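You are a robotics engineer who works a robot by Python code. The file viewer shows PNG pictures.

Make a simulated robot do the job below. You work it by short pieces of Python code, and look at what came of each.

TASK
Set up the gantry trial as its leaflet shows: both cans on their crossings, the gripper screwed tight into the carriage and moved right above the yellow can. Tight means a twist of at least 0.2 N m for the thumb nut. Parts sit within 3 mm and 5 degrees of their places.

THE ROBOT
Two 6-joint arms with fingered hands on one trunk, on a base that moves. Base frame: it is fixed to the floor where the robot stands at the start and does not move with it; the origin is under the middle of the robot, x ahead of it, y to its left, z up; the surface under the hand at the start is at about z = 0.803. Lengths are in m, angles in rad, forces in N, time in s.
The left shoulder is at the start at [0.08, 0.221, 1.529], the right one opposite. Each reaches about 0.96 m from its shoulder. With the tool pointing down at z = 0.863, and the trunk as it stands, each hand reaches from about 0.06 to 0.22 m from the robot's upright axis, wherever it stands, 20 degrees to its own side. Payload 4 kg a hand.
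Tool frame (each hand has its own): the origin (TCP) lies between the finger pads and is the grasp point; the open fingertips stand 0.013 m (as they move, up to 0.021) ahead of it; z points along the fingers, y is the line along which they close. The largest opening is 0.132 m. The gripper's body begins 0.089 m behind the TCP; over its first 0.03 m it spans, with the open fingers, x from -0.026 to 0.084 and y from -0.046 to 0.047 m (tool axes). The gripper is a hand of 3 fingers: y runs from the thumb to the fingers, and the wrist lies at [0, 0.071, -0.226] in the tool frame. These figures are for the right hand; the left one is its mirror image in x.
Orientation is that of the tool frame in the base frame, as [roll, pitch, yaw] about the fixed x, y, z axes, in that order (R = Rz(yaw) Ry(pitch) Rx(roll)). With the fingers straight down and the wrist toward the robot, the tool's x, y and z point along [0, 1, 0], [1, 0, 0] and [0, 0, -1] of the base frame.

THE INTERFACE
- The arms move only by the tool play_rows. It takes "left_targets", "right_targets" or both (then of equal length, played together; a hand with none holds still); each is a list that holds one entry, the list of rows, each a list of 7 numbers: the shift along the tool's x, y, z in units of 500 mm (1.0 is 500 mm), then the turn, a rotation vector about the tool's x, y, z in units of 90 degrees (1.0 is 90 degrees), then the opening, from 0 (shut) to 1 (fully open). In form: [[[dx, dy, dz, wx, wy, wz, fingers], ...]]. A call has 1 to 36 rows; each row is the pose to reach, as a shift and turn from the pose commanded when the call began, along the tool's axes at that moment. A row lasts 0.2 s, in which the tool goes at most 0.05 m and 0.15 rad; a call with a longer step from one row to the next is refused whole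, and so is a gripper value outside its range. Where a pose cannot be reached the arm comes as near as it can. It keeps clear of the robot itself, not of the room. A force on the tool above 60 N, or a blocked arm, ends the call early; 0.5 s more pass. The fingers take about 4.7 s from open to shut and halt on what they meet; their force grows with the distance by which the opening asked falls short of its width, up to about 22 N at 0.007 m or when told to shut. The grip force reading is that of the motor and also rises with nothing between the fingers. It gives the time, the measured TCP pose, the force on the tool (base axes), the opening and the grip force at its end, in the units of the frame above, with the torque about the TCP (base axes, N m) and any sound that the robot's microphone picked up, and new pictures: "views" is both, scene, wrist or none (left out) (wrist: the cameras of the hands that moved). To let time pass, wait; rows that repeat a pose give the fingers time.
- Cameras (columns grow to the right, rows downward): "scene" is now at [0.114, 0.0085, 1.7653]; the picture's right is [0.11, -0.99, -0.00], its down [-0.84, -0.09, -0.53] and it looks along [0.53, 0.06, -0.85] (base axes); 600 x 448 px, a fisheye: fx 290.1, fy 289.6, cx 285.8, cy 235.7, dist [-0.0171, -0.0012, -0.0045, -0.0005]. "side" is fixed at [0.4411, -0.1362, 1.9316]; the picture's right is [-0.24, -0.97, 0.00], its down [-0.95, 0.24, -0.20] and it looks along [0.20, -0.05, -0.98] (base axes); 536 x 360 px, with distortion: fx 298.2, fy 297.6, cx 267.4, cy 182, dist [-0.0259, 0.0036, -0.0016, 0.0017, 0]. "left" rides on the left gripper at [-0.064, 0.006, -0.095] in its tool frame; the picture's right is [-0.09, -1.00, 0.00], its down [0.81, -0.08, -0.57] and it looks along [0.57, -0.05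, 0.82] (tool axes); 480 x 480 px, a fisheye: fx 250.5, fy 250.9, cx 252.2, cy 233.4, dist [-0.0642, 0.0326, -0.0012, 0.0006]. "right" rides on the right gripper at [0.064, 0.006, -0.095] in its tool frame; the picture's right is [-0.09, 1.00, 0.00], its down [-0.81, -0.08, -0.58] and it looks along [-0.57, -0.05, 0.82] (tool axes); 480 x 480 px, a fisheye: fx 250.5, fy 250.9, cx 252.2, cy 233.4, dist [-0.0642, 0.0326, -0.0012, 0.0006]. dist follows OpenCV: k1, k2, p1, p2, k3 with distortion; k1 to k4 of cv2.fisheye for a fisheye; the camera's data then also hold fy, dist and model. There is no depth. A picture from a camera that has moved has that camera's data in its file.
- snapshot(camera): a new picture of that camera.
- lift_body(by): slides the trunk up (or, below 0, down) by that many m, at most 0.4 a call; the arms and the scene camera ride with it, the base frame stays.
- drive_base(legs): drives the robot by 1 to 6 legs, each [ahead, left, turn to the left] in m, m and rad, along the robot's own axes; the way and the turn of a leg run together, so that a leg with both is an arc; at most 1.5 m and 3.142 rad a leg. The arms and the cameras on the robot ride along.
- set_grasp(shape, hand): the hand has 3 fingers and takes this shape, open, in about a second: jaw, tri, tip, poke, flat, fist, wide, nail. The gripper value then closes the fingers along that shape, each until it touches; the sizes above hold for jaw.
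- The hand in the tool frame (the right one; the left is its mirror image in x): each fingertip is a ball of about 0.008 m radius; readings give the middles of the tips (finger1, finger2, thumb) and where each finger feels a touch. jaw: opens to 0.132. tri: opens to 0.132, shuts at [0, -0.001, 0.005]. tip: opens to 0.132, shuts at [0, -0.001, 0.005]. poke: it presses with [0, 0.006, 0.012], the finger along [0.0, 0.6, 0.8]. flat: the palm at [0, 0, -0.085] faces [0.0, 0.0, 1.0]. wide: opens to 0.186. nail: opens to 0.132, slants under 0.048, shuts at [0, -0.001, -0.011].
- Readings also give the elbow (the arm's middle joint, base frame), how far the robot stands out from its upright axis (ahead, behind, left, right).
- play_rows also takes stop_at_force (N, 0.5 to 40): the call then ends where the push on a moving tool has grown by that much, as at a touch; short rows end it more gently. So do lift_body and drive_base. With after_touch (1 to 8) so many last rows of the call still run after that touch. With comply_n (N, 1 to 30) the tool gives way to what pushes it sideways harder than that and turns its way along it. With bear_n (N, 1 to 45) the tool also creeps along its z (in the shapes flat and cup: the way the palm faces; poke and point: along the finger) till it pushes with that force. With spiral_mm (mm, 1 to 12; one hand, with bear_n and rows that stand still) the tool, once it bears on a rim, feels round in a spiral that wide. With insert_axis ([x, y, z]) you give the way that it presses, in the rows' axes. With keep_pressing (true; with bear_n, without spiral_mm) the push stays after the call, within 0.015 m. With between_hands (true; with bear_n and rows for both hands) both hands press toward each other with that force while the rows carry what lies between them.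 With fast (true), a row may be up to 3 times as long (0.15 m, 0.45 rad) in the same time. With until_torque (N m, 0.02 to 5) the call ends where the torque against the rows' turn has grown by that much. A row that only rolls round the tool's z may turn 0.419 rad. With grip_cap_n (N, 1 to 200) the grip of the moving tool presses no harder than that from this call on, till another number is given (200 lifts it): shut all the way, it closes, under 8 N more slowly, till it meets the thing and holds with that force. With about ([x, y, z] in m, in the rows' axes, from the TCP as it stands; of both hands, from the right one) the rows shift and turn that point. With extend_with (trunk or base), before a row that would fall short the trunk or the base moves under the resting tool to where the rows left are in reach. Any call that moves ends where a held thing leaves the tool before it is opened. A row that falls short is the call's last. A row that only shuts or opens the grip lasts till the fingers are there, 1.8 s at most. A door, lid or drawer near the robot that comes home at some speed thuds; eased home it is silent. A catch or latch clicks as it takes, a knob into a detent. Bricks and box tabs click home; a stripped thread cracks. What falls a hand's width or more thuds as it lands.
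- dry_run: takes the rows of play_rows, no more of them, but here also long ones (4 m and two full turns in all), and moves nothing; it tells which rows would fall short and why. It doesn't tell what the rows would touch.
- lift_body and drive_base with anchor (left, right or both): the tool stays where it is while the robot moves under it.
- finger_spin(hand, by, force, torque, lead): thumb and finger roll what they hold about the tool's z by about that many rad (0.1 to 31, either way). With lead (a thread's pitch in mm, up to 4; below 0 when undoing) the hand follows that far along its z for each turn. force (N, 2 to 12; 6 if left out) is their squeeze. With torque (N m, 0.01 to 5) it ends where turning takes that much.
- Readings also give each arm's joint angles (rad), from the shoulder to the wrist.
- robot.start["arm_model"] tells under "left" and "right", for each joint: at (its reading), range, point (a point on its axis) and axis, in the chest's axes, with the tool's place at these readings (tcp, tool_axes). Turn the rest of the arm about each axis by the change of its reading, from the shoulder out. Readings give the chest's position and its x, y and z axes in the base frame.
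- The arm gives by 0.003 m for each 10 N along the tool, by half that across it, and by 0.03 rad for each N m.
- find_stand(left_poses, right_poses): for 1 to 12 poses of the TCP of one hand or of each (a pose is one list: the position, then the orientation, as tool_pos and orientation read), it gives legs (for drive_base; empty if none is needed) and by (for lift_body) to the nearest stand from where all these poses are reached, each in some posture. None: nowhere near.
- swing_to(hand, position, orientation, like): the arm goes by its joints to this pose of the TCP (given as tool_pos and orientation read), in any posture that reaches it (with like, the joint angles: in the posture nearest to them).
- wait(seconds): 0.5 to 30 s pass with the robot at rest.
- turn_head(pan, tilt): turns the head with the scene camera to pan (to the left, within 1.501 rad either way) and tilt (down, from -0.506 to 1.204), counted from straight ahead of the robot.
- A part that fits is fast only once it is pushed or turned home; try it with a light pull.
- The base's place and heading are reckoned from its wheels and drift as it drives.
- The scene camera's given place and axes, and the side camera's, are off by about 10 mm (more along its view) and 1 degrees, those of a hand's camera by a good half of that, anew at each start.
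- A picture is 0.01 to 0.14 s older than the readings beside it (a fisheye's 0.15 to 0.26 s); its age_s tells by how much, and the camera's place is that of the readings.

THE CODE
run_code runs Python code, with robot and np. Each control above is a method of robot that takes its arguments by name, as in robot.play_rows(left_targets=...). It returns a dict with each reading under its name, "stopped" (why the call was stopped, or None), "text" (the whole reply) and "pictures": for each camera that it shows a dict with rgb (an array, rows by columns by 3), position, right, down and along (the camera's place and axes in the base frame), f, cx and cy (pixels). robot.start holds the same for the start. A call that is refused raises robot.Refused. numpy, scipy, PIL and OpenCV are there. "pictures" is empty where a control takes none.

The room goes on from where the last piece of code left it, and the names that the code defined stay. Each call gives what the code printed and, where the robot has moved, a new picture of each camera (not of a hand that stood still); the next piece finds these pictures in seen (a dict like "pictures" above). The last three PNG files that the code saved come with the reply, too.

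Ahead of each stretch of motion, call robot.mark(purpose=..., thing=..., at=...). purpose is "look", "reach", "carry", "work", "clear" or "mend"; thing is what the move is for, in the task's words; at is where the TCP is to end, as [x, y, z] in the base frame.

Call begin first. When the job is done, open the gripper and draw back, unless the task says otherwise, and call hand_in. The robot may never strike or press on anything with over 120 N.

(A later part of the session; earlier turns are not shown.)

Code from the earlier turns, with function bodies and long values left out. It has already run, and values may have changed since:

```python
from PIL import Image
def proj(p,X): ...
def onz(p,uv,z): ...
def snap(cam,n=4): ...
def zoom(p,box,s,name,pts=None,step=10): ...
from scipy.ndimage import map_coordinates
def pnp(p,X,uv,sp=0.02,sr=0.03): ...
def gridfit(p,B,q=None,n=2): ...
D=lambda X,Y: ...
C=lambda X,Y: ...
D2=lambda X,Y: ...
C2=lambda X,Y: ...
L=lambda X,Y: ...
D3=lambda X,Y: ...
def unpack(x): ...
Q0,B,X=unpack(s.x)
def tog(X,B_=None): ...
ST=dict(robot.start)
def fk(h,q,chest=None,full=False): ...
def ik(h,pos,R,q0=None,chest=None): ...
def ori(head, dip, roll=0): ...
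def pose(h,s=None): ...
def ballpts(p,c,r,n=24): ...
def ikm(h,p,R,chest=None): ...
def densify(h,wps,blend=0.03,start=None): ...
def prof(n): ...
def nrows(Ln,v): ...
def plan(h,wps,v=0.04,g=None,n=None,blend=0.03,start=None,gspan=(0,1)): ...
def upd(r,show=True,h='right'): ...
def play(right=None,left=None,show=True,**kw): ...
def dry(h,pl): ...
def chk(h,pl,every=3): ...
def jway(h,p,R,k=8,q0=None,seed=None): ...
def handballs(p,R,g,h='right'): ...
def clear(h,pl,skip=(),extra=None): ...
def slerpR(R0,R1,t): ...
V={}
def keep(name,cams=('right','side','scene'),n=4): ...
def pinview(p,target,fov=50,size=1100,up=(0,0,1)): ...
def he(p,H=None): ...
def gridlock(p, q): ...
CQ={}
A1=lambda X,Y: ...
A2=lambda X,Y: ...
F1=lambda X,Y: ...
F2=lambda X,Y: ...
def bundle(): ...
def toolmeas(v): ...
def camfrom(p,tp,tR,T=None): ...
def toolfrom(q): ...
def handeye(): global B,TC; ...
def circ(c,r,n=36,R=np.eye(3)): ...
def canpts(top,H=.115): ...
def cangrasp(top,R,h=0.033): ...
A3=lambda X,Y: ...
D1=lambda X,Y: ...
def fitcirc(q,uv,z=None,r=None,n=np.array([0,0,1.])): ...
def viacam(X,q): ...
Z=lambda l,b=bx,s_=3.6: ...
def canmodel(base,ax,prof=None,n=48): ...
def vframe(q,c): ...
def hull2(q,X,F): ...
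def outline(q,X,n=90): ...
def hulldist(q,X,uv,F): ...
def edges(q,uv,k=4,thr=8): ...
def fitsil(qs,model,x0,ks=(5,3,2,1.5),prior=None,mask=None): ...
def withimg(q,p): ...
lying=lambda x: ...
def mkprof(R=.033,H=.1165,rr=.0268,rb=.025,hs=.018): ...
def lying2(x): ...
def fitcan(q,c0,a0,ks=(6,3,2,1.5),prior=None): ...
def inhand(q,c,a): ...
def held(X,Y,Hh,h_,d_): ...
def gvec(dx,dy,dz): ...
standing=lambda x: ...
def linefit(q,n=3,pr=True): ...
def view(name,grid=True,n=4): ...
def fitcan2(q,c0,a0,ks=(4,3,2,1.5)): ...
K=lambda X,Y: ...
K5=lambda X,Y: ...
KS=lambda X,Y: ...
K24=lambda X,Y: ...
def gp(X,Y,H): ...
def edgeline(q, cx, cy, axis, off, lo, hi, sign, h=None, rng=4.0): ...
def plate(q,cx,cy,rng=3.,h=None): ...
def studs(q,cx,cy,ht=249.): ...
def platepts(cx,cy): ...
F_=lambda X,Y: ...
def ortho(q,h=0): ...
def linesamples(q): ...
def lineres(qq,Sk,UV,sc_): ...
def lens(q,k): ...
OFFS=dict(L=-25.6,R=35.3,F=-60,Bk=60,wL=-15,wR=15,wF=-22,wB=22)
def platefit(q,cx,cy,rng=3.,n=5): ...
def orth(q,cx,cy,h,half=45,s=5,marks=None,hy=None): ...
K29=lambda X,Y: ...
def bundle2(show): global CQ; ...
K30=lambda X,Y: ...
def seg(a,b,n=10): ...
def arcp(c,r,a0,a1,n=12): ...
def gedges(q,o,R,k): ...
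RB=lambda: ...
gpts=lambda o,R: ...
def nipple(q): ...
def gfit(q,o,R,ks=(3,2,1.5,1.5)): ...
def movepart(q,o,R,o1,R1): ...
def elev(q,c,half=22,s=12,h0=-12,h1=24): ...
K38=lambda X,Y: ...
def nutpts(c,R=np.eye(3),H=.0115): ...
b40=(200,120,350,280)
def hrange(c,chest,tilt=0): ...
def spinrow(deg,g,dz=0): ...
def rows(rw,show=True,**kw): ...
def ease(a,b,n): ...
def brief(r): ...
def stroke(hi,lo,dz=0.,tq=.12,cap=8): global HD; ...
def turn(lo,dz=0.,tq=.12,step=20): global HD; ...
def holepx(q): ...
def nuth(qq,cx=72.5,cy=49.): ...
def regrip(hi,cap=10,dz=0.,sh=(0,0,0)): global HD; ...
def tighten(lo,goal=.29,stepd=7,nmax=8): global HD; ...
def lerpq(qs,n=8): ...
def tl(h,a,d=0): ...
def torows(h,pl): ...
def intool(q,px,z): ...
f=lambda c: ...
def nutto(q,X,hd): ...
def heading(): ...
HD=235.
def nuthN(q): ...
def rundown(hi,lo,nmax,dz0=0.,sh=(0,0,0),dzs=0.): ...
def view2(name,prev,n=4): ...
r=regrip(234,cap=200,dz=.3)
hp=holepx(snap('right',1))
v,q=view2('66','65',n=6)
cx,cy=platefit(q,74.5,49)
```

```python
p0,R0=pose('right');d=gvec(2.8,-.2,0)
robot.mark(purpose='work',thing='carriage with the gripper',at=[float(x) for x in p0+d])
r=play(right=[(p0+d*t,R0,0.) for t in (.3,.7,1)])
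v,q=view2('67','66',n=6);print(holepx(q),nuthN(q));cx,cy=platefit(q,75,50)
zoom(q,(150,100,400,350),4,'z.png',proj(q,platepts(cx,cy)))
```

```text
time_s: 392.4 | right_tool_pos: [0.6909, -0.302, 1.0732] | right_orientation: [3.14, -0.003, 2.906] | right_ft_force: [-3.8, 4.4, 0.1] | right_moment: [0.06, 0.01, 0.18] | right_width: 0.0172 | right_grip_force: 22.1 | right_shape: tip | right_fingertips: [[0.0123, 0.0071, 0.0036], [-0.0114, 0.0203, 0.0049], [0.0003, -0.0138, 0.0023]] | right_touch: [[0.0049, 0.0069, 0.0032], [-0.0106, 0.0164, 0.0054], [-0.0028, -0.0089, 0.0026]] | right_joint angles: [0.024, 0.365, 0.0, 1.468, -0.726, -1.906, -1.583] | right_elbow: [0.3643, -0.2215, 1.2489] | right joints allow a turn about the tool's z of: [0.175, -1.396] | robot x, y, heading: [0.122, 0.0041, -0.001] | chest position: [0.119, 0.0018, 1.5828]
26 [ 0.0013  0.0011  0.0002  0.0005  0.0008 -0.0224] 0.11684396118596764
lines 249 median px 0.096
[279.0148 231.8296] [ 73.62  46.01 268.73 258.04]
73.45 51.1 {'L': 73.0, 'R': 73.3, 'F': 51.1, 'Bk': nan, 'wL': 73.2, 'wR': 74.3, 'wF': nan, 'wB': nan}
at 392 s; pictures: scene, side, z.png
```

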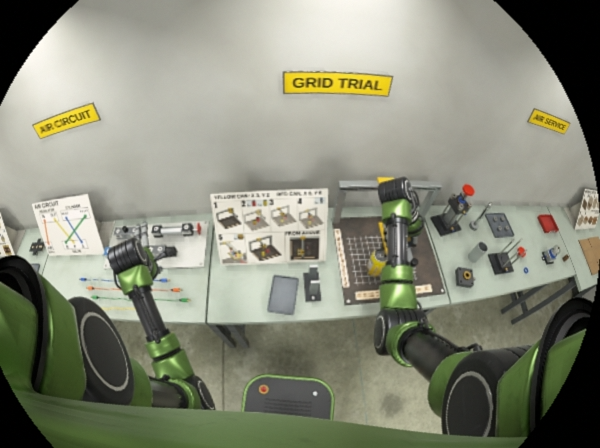

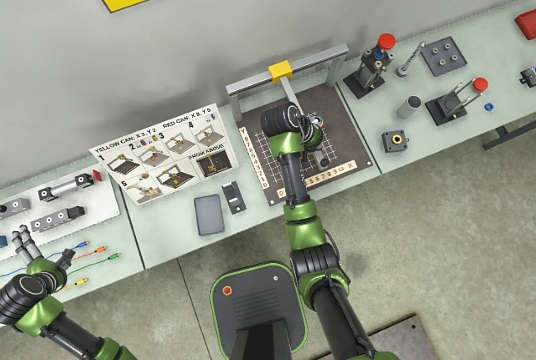

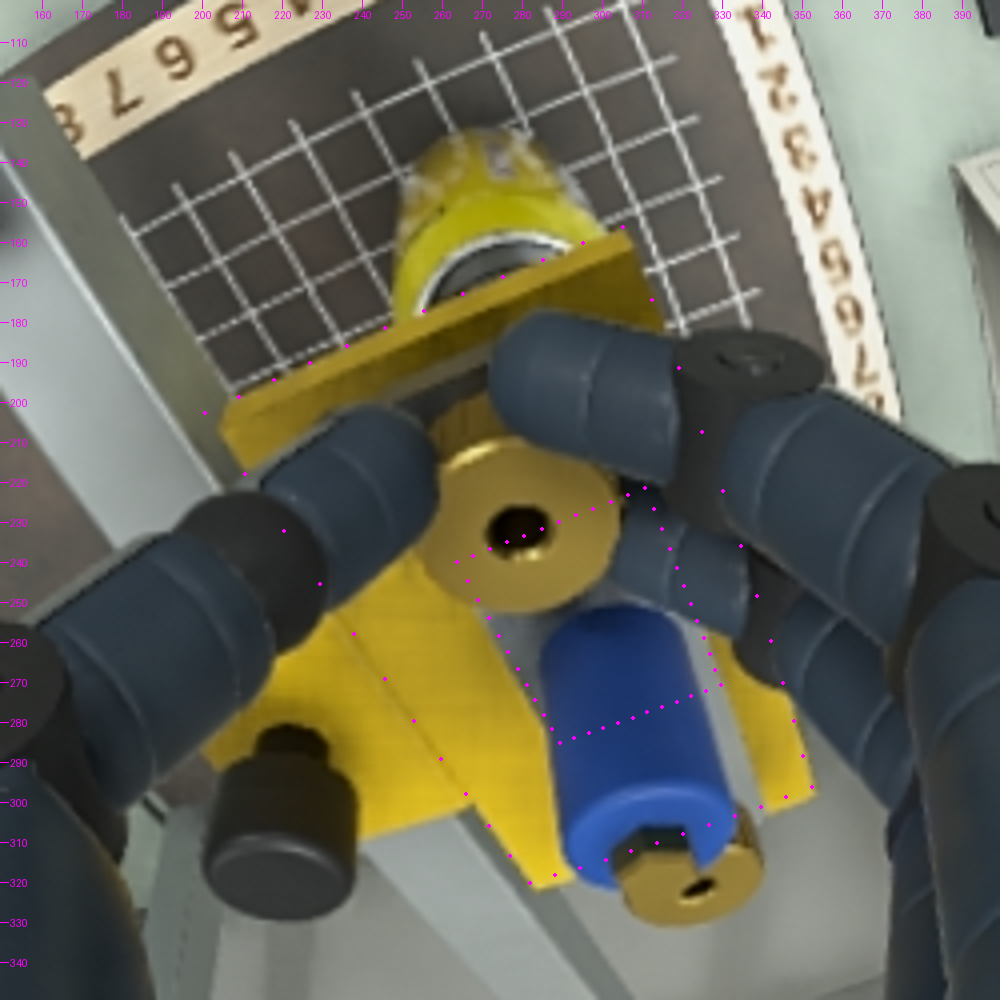

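```python
p0,R0=pose('right');d=gvec(2.3,-1.2,0)
robot.mark(purpose='work',thing='carriage with the gripper',at=[float(x) for x in p0+d])
r=play(right=[(p0+d*t,R0,0.) for t in (.3,.7,1)])
v,q=view2('68','67',n=6);print(holepx(q));cx,cy=platefit(q,75,51)
zoom(q,(150,100,400,350),4,'z.png',proj(q,platepts(cx,cy)))
```

```text
time_s: 393.2 | right_tool_pos: [0.6915, -0.3043, 1.0736] | right_orientation: [3.139, -0.001, 2.905] | right_ft_force: [-2.9, 3.2, -0.7] | right_moment: [0.02, 0.04, 0.12] | right_width: 0.0163 | right_grip_force: 21.7 | right_shape: tip | right_fingertips: [[0.0123, 0.0071, 0.0036], [-0.0114, 0.0203, 0.0049], [-0.0003, -0.0135, 0.0031]] | right_touch: [[0.0047, 0.0071, 0.003], [-0.0109, 0.0145, 0.0053], [-0.0028, -0.008, 0.0026]] | right_joint angles: [0.03, 0.365, 0.0, 1.471, -0.726, -1.904, -1.587] | right_elbow: [0.3646, -0.2254, 1.2464] | right joints allow a turn about the tool's z of: [0.175, -1.396] | robot x, y, heading: [0.122, 0.0041, -0.001] | chest position: [0.1191, 0.0017, 1.5828]
26 [ 0.0003 -0.003  -0.     -0.0013 -0.0007 -0.0012] 0.11510634653236386
lines 263 median px 0.092
[279.0866 232.0551]
77.07 51.12 {'L': 76.7, 'R': 76.9, 'F': 51.1, 'Bk': nan, 'wL': 76.8, 'wR': 77.9, 'wF': nan, 'wB': nan}
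at 393 s; pictures: scene, side, z.png
```

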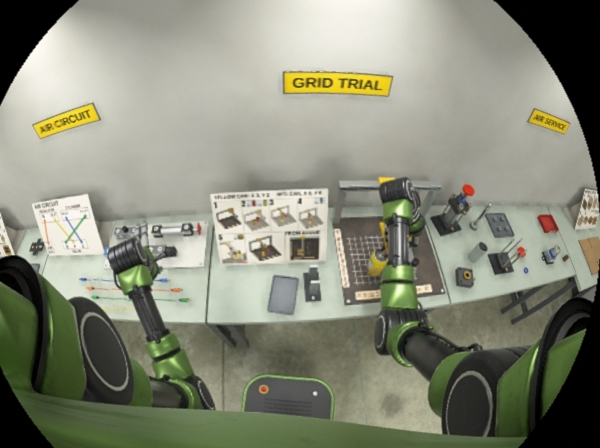

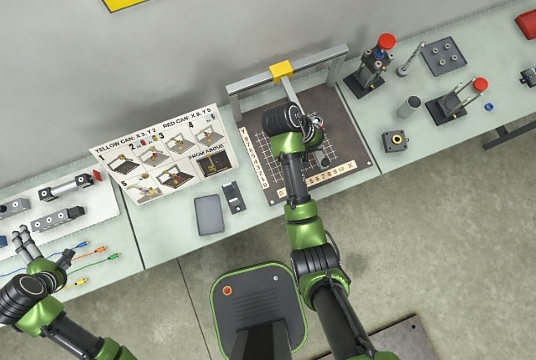

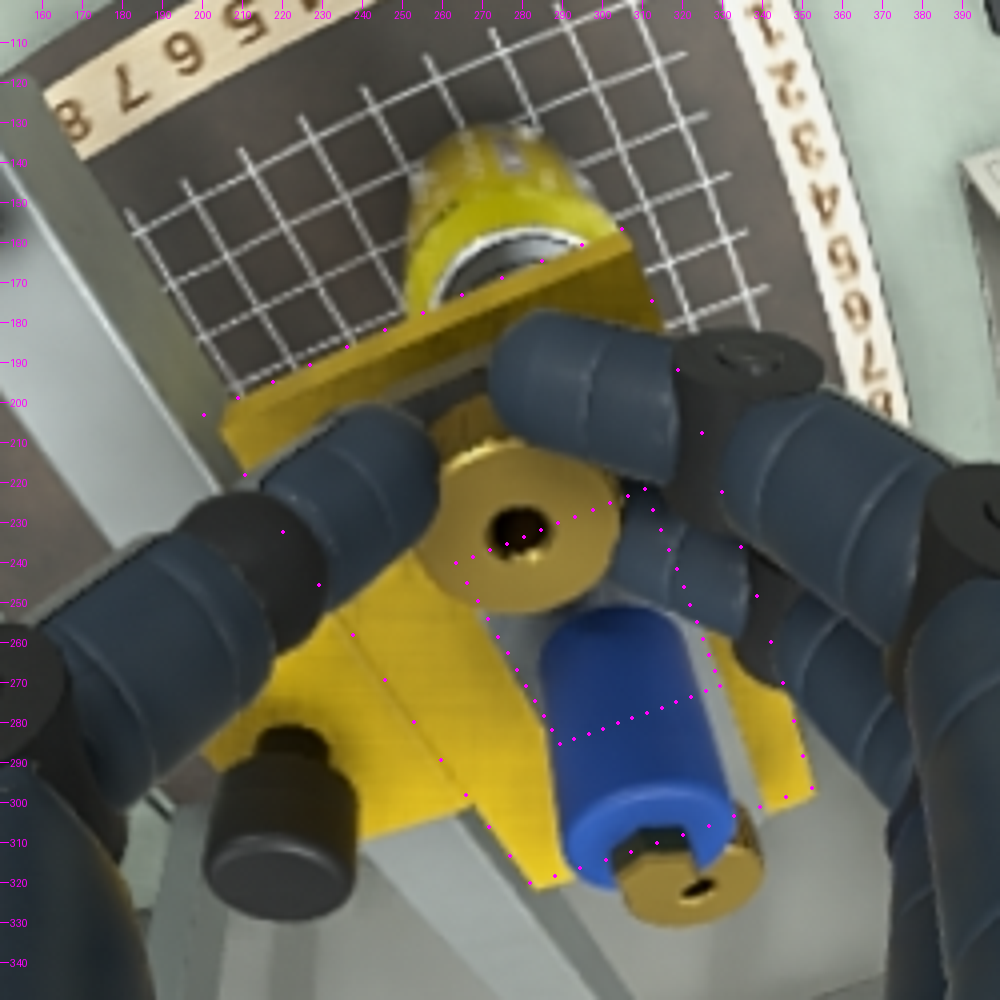

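```python
for k in ('55','56','57'):
    s=withimg(CQ['1','side'],V[k]['side']);platefit(s,72.7,47,8)
sA=np.mean([V[k]['side']['rgb'].astype(float) for k in ('55','56','57')],0)
sB=snap('side',12)['rgb'].astype(float);S=CQ['1','side']
# shift of the arm in X between the two side pictures
def samp(img,X,Y,H):
    uv=proj(S,gp(X,Y,H).reshape(-1,3));return np.stack([map_coordinates(img[...,c],[uv[:,1],uv[:,0]],order=3) for c in range(3)],1)
for nm,(x0,x1,y0,y1,H) in dict(slider=(95,165,280,310,245),arm=(112,150,190,260,228),knob=(112,152,-62,-38,252)).items():
    X,Y=np.meshgrid(np.arange(x0,x1,1.),np.arange(y0,y1,1.));a=samp(sA,X,Y,H)
    ds=np.arange(0,7,.1);e=[np.mean(np.abs(samp(sB,X+d_,Y,H)-a)) for d_ in ds];print(nm,ds[np.argmin(e)].round(1),min(e).round(2))
o=orth(q,(30,120,5,95),115,8,'z.png') if False else None
```

```text
72.96 47.27 {'L': 70.7, 'R': 73.0, 'F': 46.5, 'Bk': 48.0, 'wL': 74.3, 'wR': 73.9, 'wF': nan, 'wB': nan}
72.96 47.45 {'L': 70.7, 'R': 73.0, 'F': 46.8, 'Bk': 48.1, 'wL': 74.3, 'wR': 73.9, 'wF': nan, 'wB': nan}
72.94 47.39 {'L': 70.7, 'R': 72.9, 'F': 46.7, 'Bk': 48.0, 'wL': 74.3, 'wR': 73.9, 'wF': nan, 'wB': nan}
slider 4.4 1.28
arm 4.4 3.53
knob 2.9 19.87
at 393 s; pictures: none, as the robot has not moved
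```

```python
def nudge(dx,dy,name,prev):
    global v,q,cx,cy,r
    p0,R0=pose('right');d=gvec(dx,dy,0)
    robot.mark(purpose='work',thing='carriage with the gripper',at=[float(x) for x in p0+d])
    r=play(right=[(p0+d*t,R0,0.) for t in (.3,.7,1)],show=False);brief(r);F=-np.array(r['right_ft_force']);print('push X,Y',(F@gvec(1000,0,0)).round(1),(F@gvec(0,1000,0)).round(1),r['right_fingertips'])
    v,q=view2(name,prev,n=6);print(holepx(q));cx,cy=platefit(q,cx,cy)
nudge(-3.6,-2.6,'69','68')
```

```text
t 394.5 h 166.2 pos [0.6883, -0.3031, 1.0728] F [0.3, 1.2, 0.0] M [-0.01, 0.07, 0.08] w 0.0165 grip 22.2 | None []
push X,Y 1.1 -0.5 [[0.0118, 0.0005, -0.0021], [-0.0115, 0.0202, 0.0046], [-0.0003, -0.0135, 0.0031]]
25 [-0.0018  0.0009  0.0004 -0.0009 -0.0007 -0.003 ] 0.11563765812270153
lines 287 median px 0.093
[277.8333 234.6026]
78.39 51.88 {'L': 78.0, 'R': 78.2, 'F': 51.9, 'Bk': nan, 'wL': 78.0, 'wR': 79.4, 'wF': nan, 'wB': nan}
at 394 s; pictures: scene, side
```

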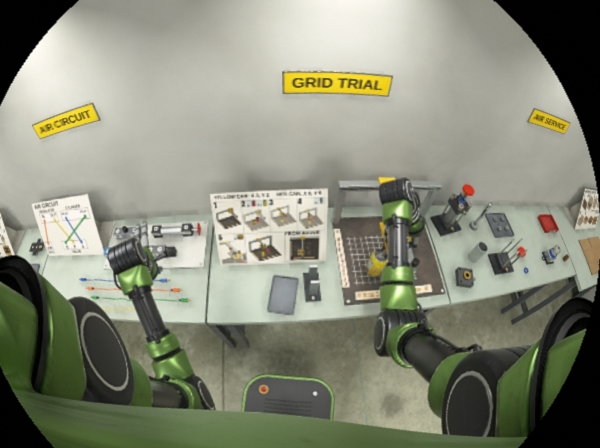

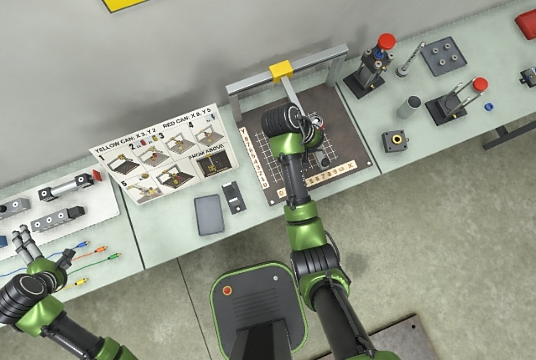

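```python
tp,tR=toolfrom(q);nt=onz(q,holepx(q)[None],B[2]+.2606)[0];print(tog(nt),tR.T@(nt-tp),tog(tp))
sh=tR.T@(nt-tp)-np.array([0.0002,.0016,-.0015]);print(sh)
p0,R0=pose('right')
robot.mark(purpose='mend',thing='carriage with the gripper',at=[float(x) for x in p0+R0@sh])
s_=list(sh/.5)
r=rows([[0,0,0,0,0,0,.19],[s_[0]*.6,s_[1]*.6,s_[2]*.6,0,0,0,.19],s_+[0,0,0,.19],s_+[0,0,0,0.]],grip_cap_n=12)
v,q=view2('70','69',n=6);print(holepx(q));cx,cy=platefit(q,cx,cy)
zoom(q,(150,100,400,350),4,'z.png',proj(q,platepts(cx,cy)))
```

```text
[ 77.773   11.6371 260.6   ] [-0.0074  0.0022 -0.0022] [ 77.1063   3.9526 258.3997]
[-0.0076  0.0006 -0.0007]
time_s: 397.4 | right_tool_pos: [0.696, -0.305, 1.0749] | right_orientation: [-3.141, 0.003, 2.899] | right_ft_force: [-0.5, -0.5, 0.5] | right_moment: [0.0, -0.03, -0.01] | right_width: 0.0166 | right_grip_force: 8.1 | right_shape: tip | right_fingertips: [[0.0118, 0.014, 0.0055], [-0.0117, 0.0183, 0.0048], [0.0, -0.0161, 0.0039]] | right_touch: [[0.0072, 0.0115, 0.0054], [-0.0088, 0.0131, 0.0046], [0.0005, -0.0107, 0.0043]] | right_joint angles: [0.028, 0.377, 0.0, 1.457, -0.726, -1.904, -1.58] | right_elbow: [0.3678, -0.2277, 1.2513] | right joints allow a turn about the tool's z of: [0.175, -1.396] | robot x, y, heading: [0.122, 0.0041, -0.002] | chest position: [0.1201, 0.0002, 1.5846]
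24 [ 0.0065 -0.0011  0.0017  0.0001 -0.0005 -0.003 ] 0.10846878529967045
lines 246 median px 0.087
[276.4173 222.2086]
78.54 52.16 {'L': 78.2, 'R': 78.1, 'F': 52.2, 'Bk': nan, 'wL': nan, 'wR': 79.4, 'wF': nan, 'wB': nan}
at 397 s; pictures: scene, right, side, z.png
```

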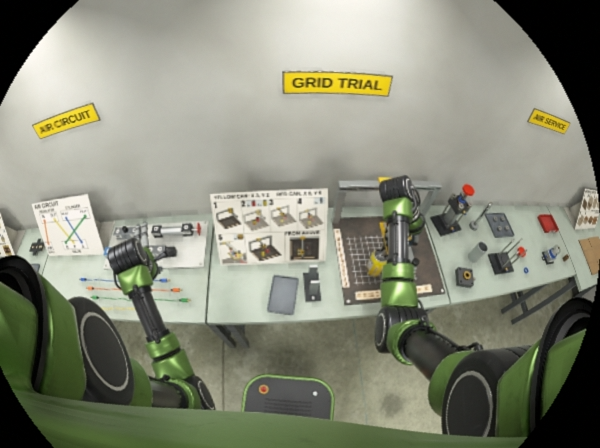

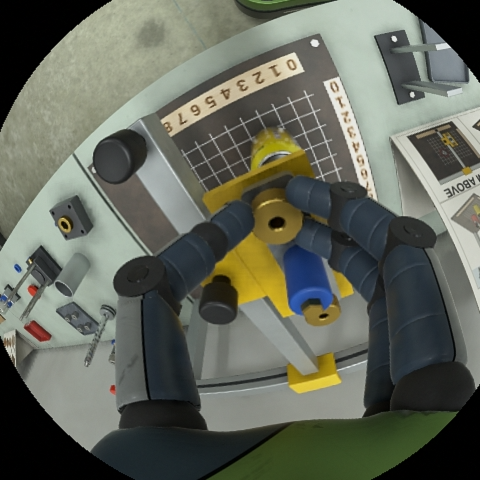

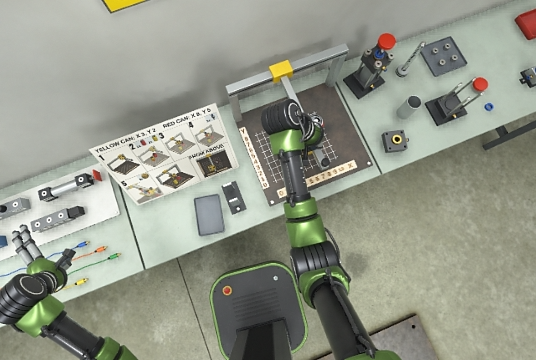

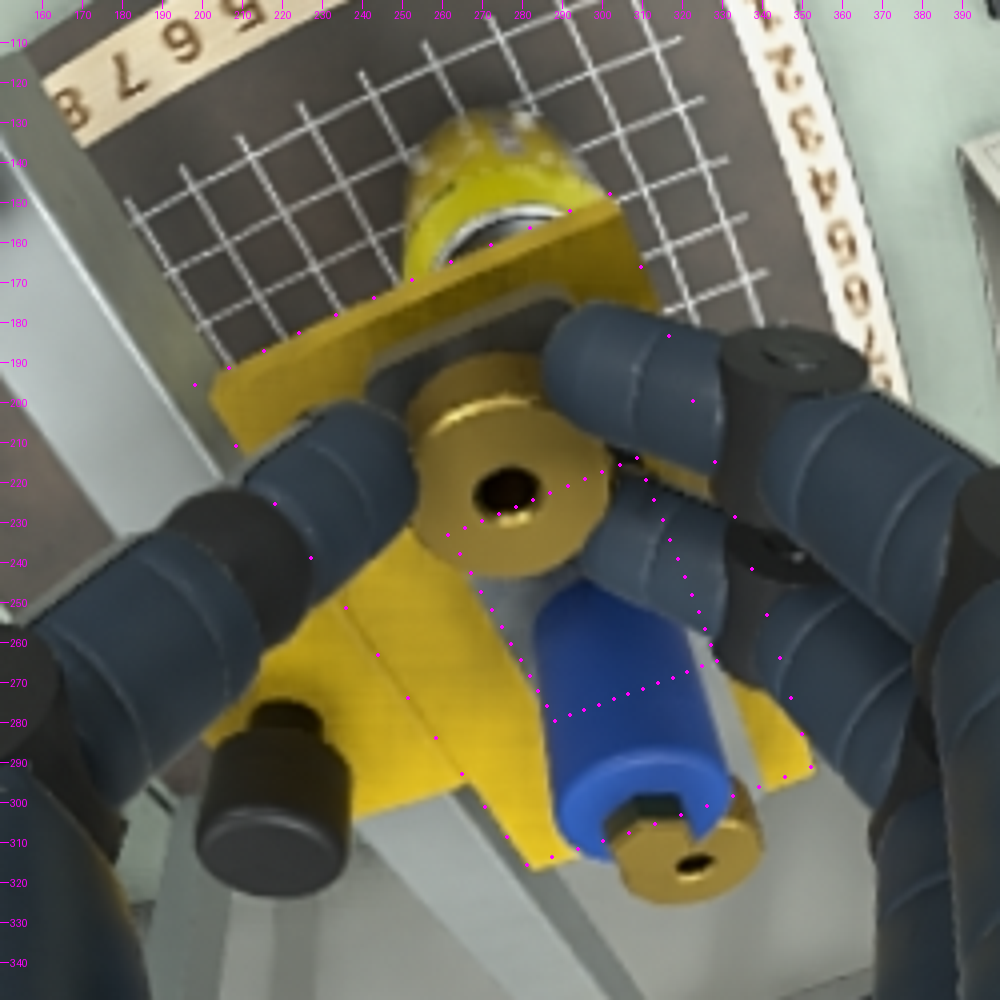

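```python
nudge(-4.4,-4.0,'71','70')
```

```text
t 398.5 h 166.1 pos [0.6936, -0.3007, 1.0761] F [4.7, -3.5, 0.3] M [0.04, -0.02, 0.0] w 0.0163 grip 11.9 | None []
push X,Y -4.1 -4.2 [[0.0131, 0.0126, 0.0041], [-0.0117, 0.0183, 0.0048], [0.0, -0.0161, 0.0039]]
24 [-0.0012  0.0023 -0.     -0.0003 -0.0013 -0.0002] 0.10268782746536273
lines 246 median px 0.09
[275.9265 224.1176]
76.68 52.06 {'L': 76.2, 'R': 76.3, 'F': 52.1, 'Bk': nan, 'wL': nan, 'wR': 77.6, 'wF': nan, 'wB': nan}
at 399 s; pictures: scene, right, side
```

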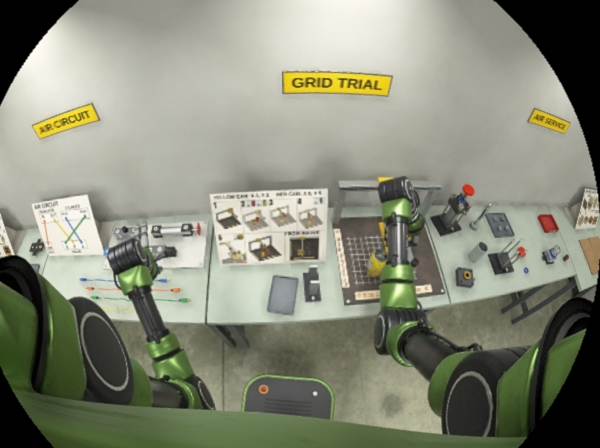

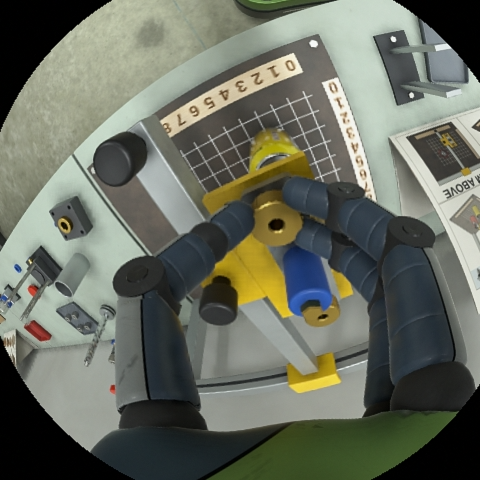

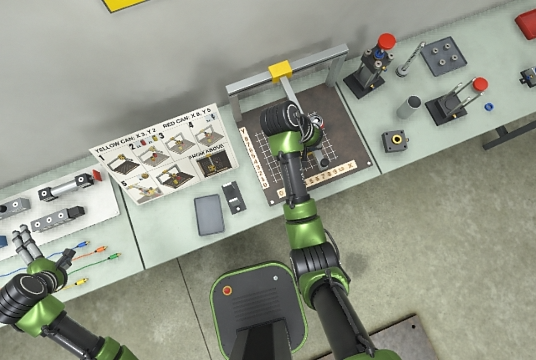

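```python
nudge(-.5,-2.0,'72','71')
```

```text
t 399.5 h 166.1 pos [0.6906, -0.3005, 1.0749] F [5.1, -3.7, 0.3] M [-0.01, 0.01, 0.04] w 0.0165 grip 11.6 | None []
push X,Y -4.4 -4.5 [[0.0131, 0.0126, 0.0041], [-0.0117, 0.0183, 0.0048], [0.0, -0.0161, 0.0039]]
24 [-0.002   0.0007  0.     -0.0001  0.0001  0.0001] 0.11534810869118811
lines 245 median px 0.077
[275.9118 224.1103]
75.53 49.92 {'L': 75.0, 'R': 75.2, 'F': 49.9, 'Bk': nan, 'wL': nan, 'wR': 76.4, 'wF': nan, 'wB': nan}
at 399 s; pictures: scene, side
```

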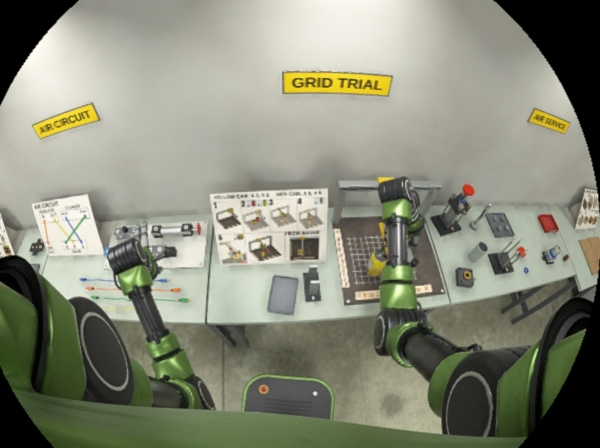

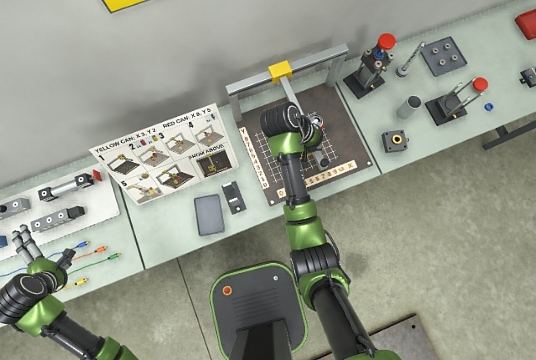

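```python
p0,R0=pose('right');d=gvec(1.2,1.6,0);pe=gp(30,-150,335)
robot.mark(purpose='clear',thing='second thumb nut',at=[float(x) for x in pe])
r=play(right=[(p0+d,R0,0.),(p0+d,R0,.2)])
v,q=view2('73','72',n=6);print(holepx(q));cx,cy=platefit(q,cx,cy)
p0,R0=pose('right')
pl=plan('right',[(p0+[0,0,.022],ori(176,90)),(p0+gvec(-5,-22,62),ori(190,90)),(pe,tl(196,12))],v=.04,g=.5,blend=.015,gspan=(.4,1))
clear('right',pl);dr=robot.dry_run(right_targets=[torows('right',pl)])['text'];print(dr[:200]);print([tog(p).round(0) for p,R,g in pl[:5]])
if np.hypot(cx-75.8,cy-50)<1.3 and dr.startswith('every row'): r=play(right=pl)
```

```text
time_s: 401.3 | right_tool_pos: [0.6908, -0.3003, 1.0747] | right_orientation: [-3.142, 0.001, 2.9] | right_ft_force: [0.9, -0.6, 0.4] | right_moment: [0.05, -0.02, 0.01] | right_width: 0.0251 | right_grip_force: 0.0 | right_shape: tip | right_fingertips: [[0.0123, 0.0205, 0.005], [-0.0124, 0.0209, 0.0045], [-0.0002, -0.0221, 0.0036]] | right_joint angles: [0.021, 0.365, 0.0, 1.475, -0.728, -1.913, -1.578] | right_elbow: [0.3653, -0.2215, 1.2461] | right joints allow a turn about the tool's z of: [0.175, -1.396] | robot x, y, heading: [0.122, 0.0041, -0.001] | chest position: [0.1195, 0.0009, 1.5851]
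23 [-0.001   0.0004  0.0004  0.0007  0.0019 -0.0007] 0.1137435211747935
lines 234 median px 0.08
[275.3134 223.8955]
75.42 48.7 {'L': 74.9, 'R': 75.0, 'F': 48.7, 'Bk': nan, 'wL': nan, 'wR': 76.3, 'wF': nan, 'wB': nan}
right 10 rows; ik 0.0 [-0.04 -0.2   0.    2.34 -0.69 -1.69 -1.99] [('blue', (4, 0, 4)), ('carr', (11, 0, 8)), ('arm', (32, 0, 8)), ('knobX', (35, 0, 8)), ('knobY', (36, 1, 8))]
every row is in reach
right fingertips at the last pose, as now bent (base frame): [[0.514, -0.261, 1.137], [0.537, -0.255, 1.142], [0.537, -0.3, 1.143]]
[array([ 74.,   6., 268.]), array([ 74.,   6., 276.]), array([ 74.,   4., 291.]), array([ 71.,  -6., 308.]), array([ 68., -18., 325.])]
at 401 s; pictures: scene, right, side
```

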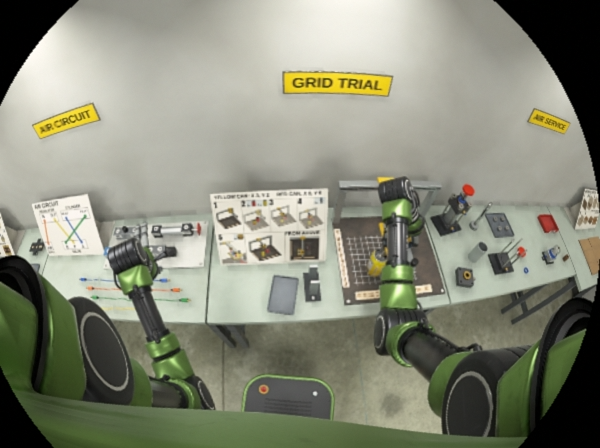

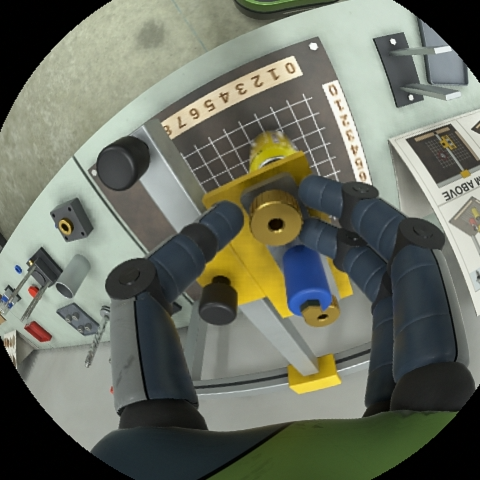

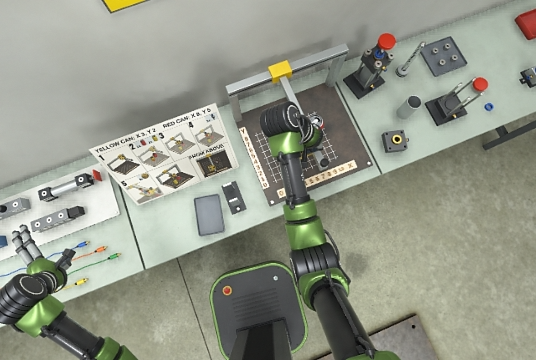

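```python
v,q=view2('74','73',n=12);cx,cy=platefit(q,cx,cy)
zoom(q,(240,180,360,340),6,'z.png')
print(tog(onz(q,holepx(q)[None],B[2]+.2606)[0]))
a=q['rgb'].astype(float).sum(2)[308:324,312:334];w_=np.clip(np.median(a)*.6-a,0,None);ys,xs=np.mgrid[308:324,312:334];fp=np.array([(w_*xs).sum(),(w_*ys).sum()])/w_.sum();print(fp,tog(onz(q,fp[None],B[2]+.2606)[0]))
M=standing([.076,.0503]);zoom(q,(230,115,320,190),10,'z2.png',proj(q,M))
```

```text
23 [ 0.0001  0.0003  0.0001 -0.0007  0.0002 -0.0002] 0.11331137532220706
lines 235 median px 0.079
75.39 48.71 {'L': 74.9, 'R': 75.0, 'F': 48.7, 'Bk': nan, 'wL': nan, 'wR': 76.3, 'wF': nan, 'wB': nan}
[ 75.2773   8.7727 260.6   ]
[322.2474 316.2882] [ 75.1521  92.1913 260.6   ]
at 401 s; pictures: z.png, z2.png
```

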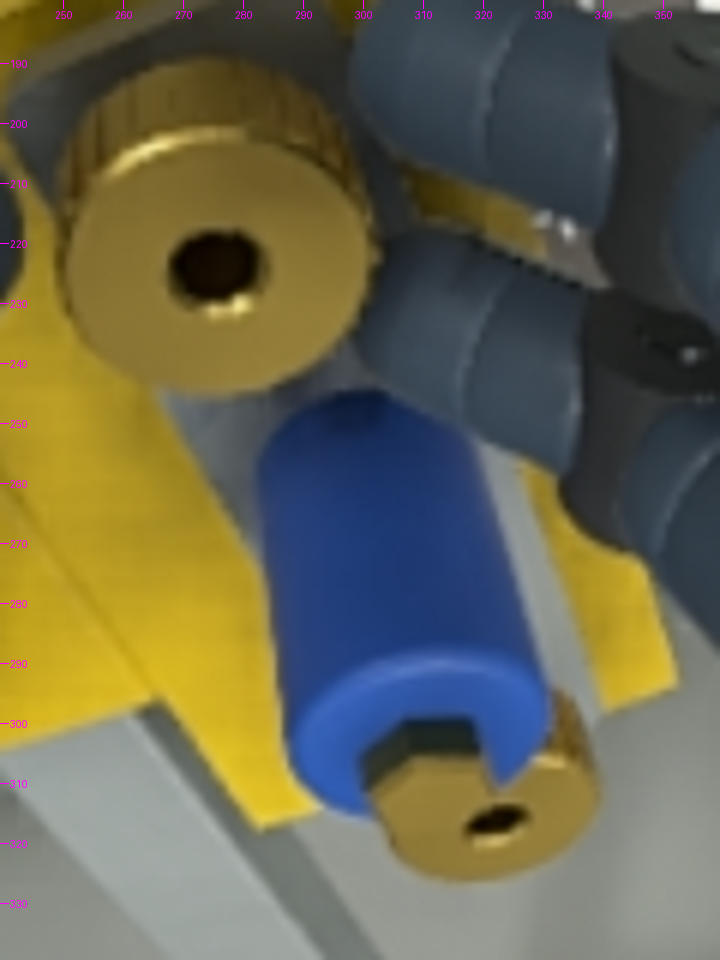

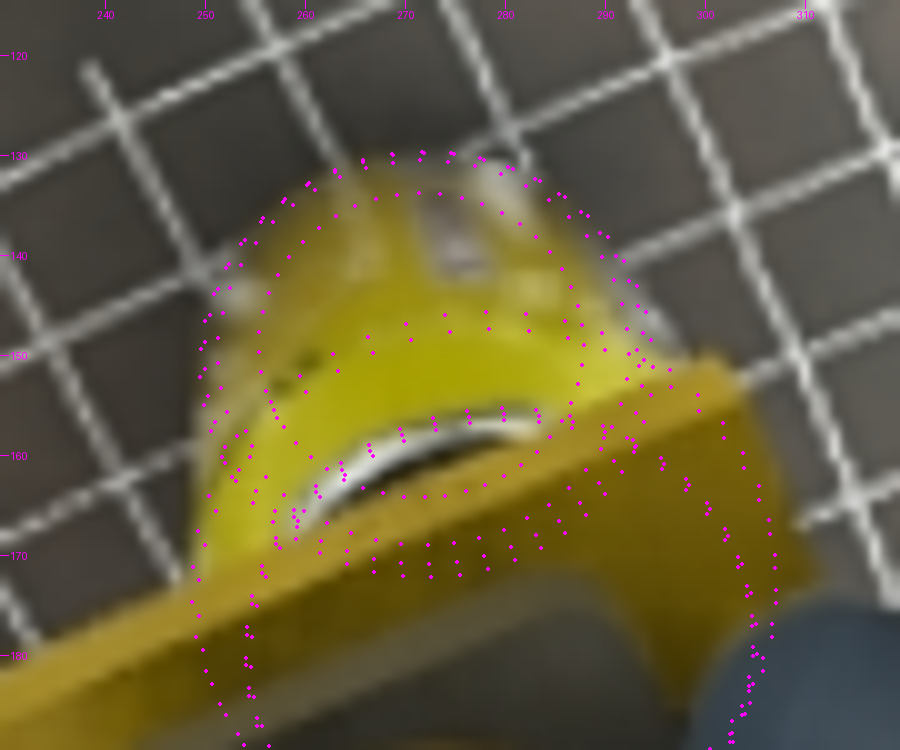

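```python
robot.mark(purpose='clear',thing='second thumb nut',at=[float(x) for x in pe])
r=play(right=pl)
v,q=view('75',n=10);cx,cy=platefit(q,75.2,49.3)
s=withimg(CQ['1','side'],v['side']);platefit(s,75,49.5,8)
print(fitsil([q],standing,[.076,.05])[0],fitsil([q],standing,[.2,.125])[0])
zoom(q,(100,120,400,400),3.4,'z.png')
zoom(q,(100,120,400,400),3.4,'z2.png',proj(q,np.vstack([platepts(cx,cy),[gp(25*i,25*j,0) for i in range(11) for j in range(3)]])))
zoom(s,(220,40,390,215),5,'z3.png')
```

```text
time_s: 403.9 | right_tool_pos: [0.5287, -0.2775, 1.1459] | right_orientation: [-3.084, 0.206, -2.859] | right_ft_force: [-0.4, -0.5, -0.4] | right_moment: [-0.01, 0.01, -0.01] | right_width: 0.0655 | right_grip_force: 0.1 | right_shape: tip | right_fingertips: [[0.0121, 0.0396, 0.0048], [-0.0123, 0.0412, 0.0055], [-0.0002, -0.0424, 0.0045]] | right_joint angles: [-0.04, -0.213, 0.0, 2.358, -0.689, -1.7, -1.981] | right_elbow: [0.154, -0.2247, 1.2089] | right joints allow a turn about the tool's z of: [0.349, -0.873] | robot x, y, heading: [0.122, 0.0041, -0.001] | chest position: [0.1182, -0.0001, 1.5842]
43 [ 0.0015 -0.0009 -0.0057  0.0004  0.0009 -0.0018] 0.1645732529588852
lines 428 median px 0.134
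nan nan {'L': nan, 'R': nan, 'F': nan, 'Bk': nan, 'wL': nan, 'wR': nan, 'wF': nan, 'wB': nan}
74.23 48.66 {'L': 72.0, 'R': 74.1, 'F': 47.0, 'Bk': 50.3, 'wL': 75.6, 'wR': 75.2, 'wF': 48.6, 'wB': nan}
n [87] median px 0.38
n [34] median px 0.61
[0.0758 0.0502] [0.1966 0.125 ]
at 404 s; pictures: scene, right, side, z.png, z2.png, z3.png
```

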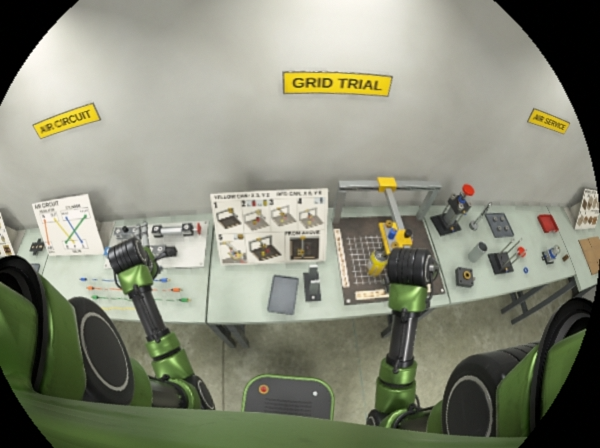

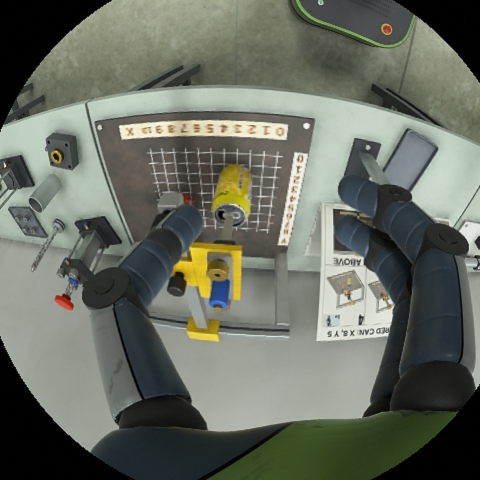

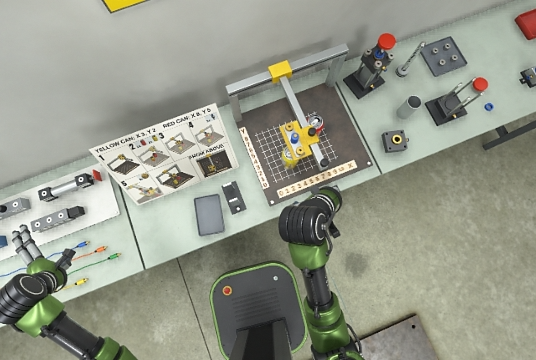

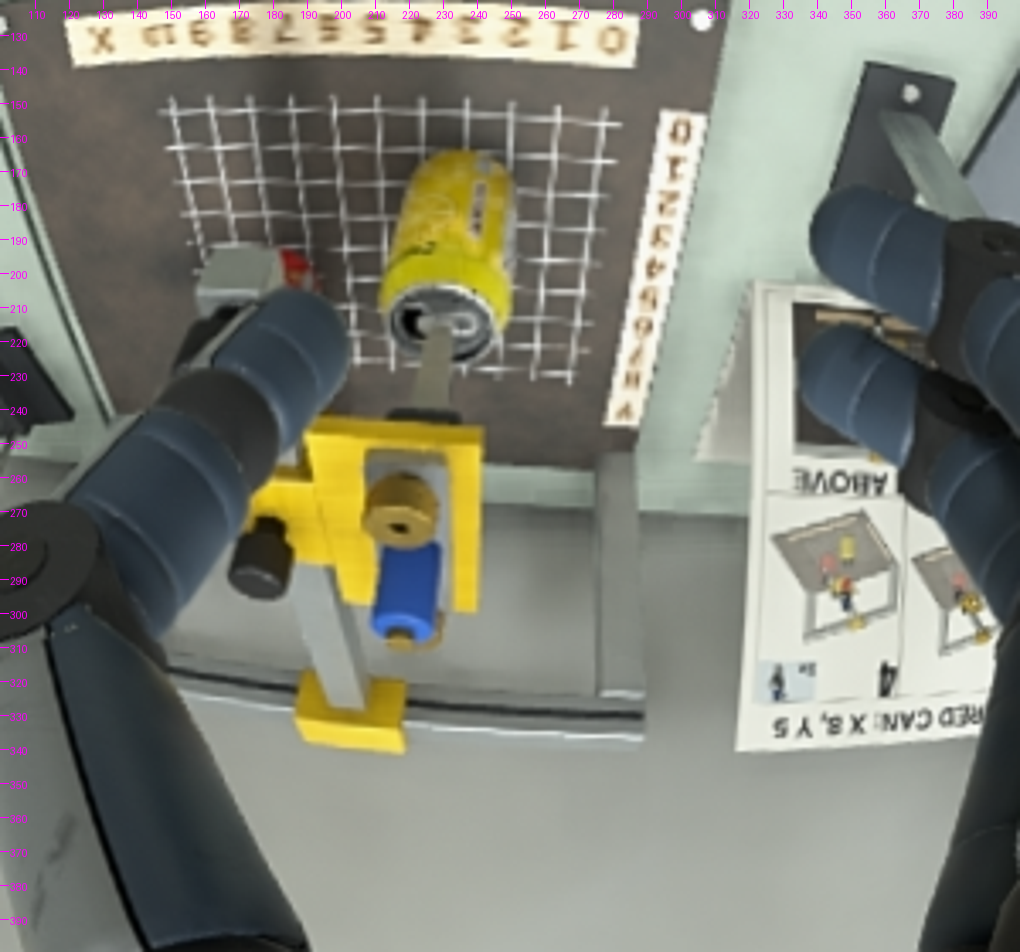

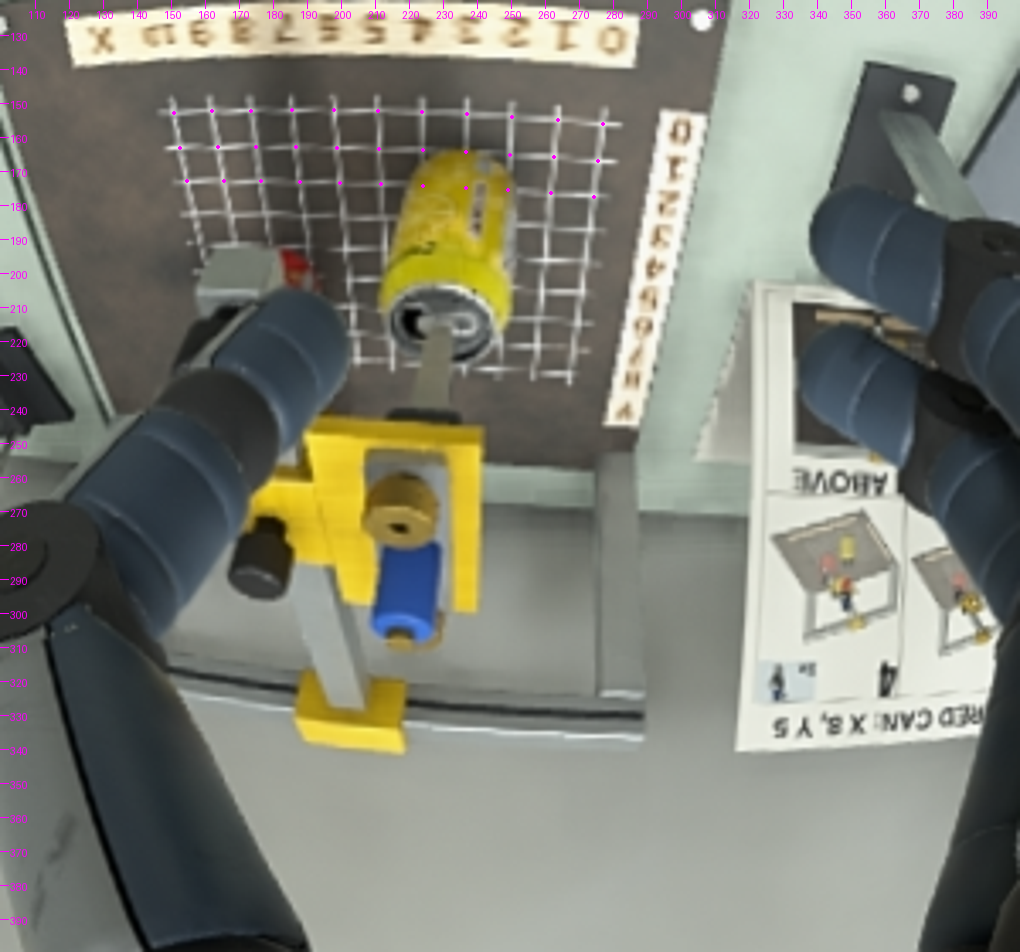

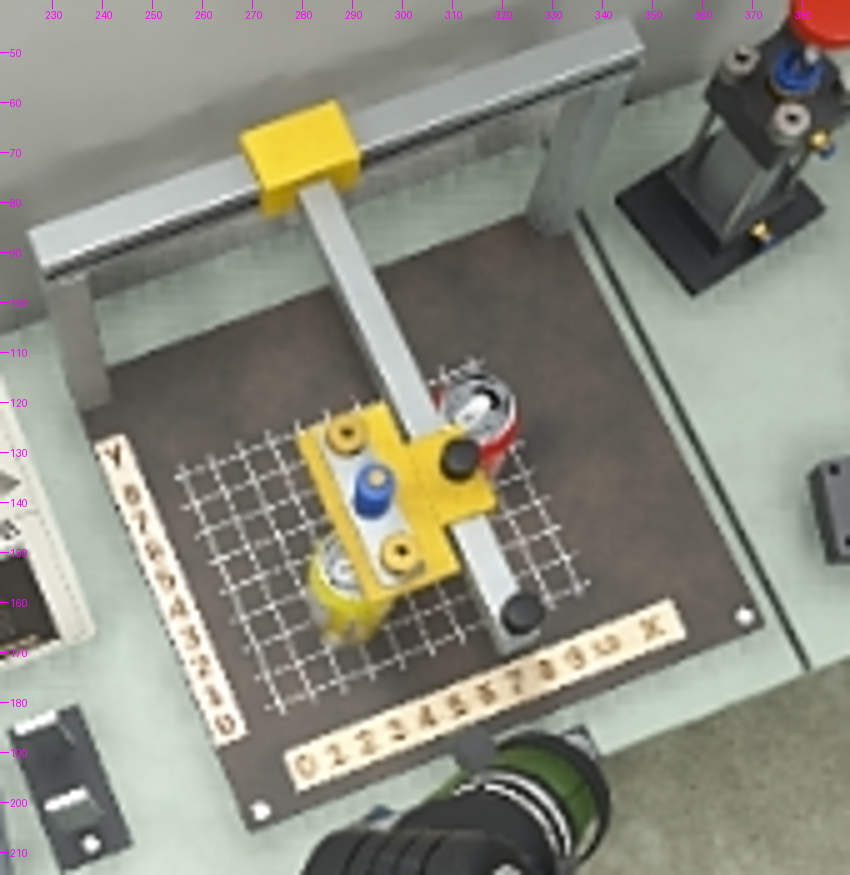

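```python
sB=snap('side',16)['rgb'].astype(float)
from scipy.optimize import minimize
for nm,(x0,x1,y0,y1,H) in dict(slider=(95,165,280,310,245),knobY=(110,148,28,66,262),blue=(56,90,25,66,275),farnut=(56,92,72,104,258),red=(180,235,115,160,115)).items():
    X,Y=np.meshgrid(np.arange(x0,x1,1.),np.arange(y0,y1,1.));a=samp(sA,X,Y,H)
    s_=minimize(lambda d:np.mean(np.abs(samp(sB,X+d[0],Y+d[1],H)-a)),[2,2],method='Nelder-Mead');print(nm,s_.x.round(2),round(s_.fun,2))
q=CQ['75','right']
print('near nut',tog(onz(q,np.array([[216.6,274.8]]),B[2]+.2606)[0]))
ax=[gp(75.2,49.4,h) for h in range(115,285,8)]
zoom(q,(170,155,270,320),6.5,'z.png',proj(q,np.vstack([platepts(75.2,49.4),ax,circ(gp(75.9,50.2,115),.0265,24)])))
q9=CQ['59','right'];zoom(q9,(85,100,175,185),10,'z2.png',proj(q9,standing([.2,.125])[::2]))
Image.fromarray(np.hstack([V['0']['side']['rgb'],V['75']['side']['rgb']]).astype(np.uint8)).resize((1715,576)).save('z3.png')
```

```text
slider [1.19 0.05] 0.81
knobY [1.16 2.59] 8.2
blue [1.11 2.38] 4.87
farnut [0.91 2.79] 12.05
red [-0.  0.] 1.21
near nut [ 75.5828   8.6837 260.6   ]
at 404 s; pictures: z.png, z2.png, z3.png
```

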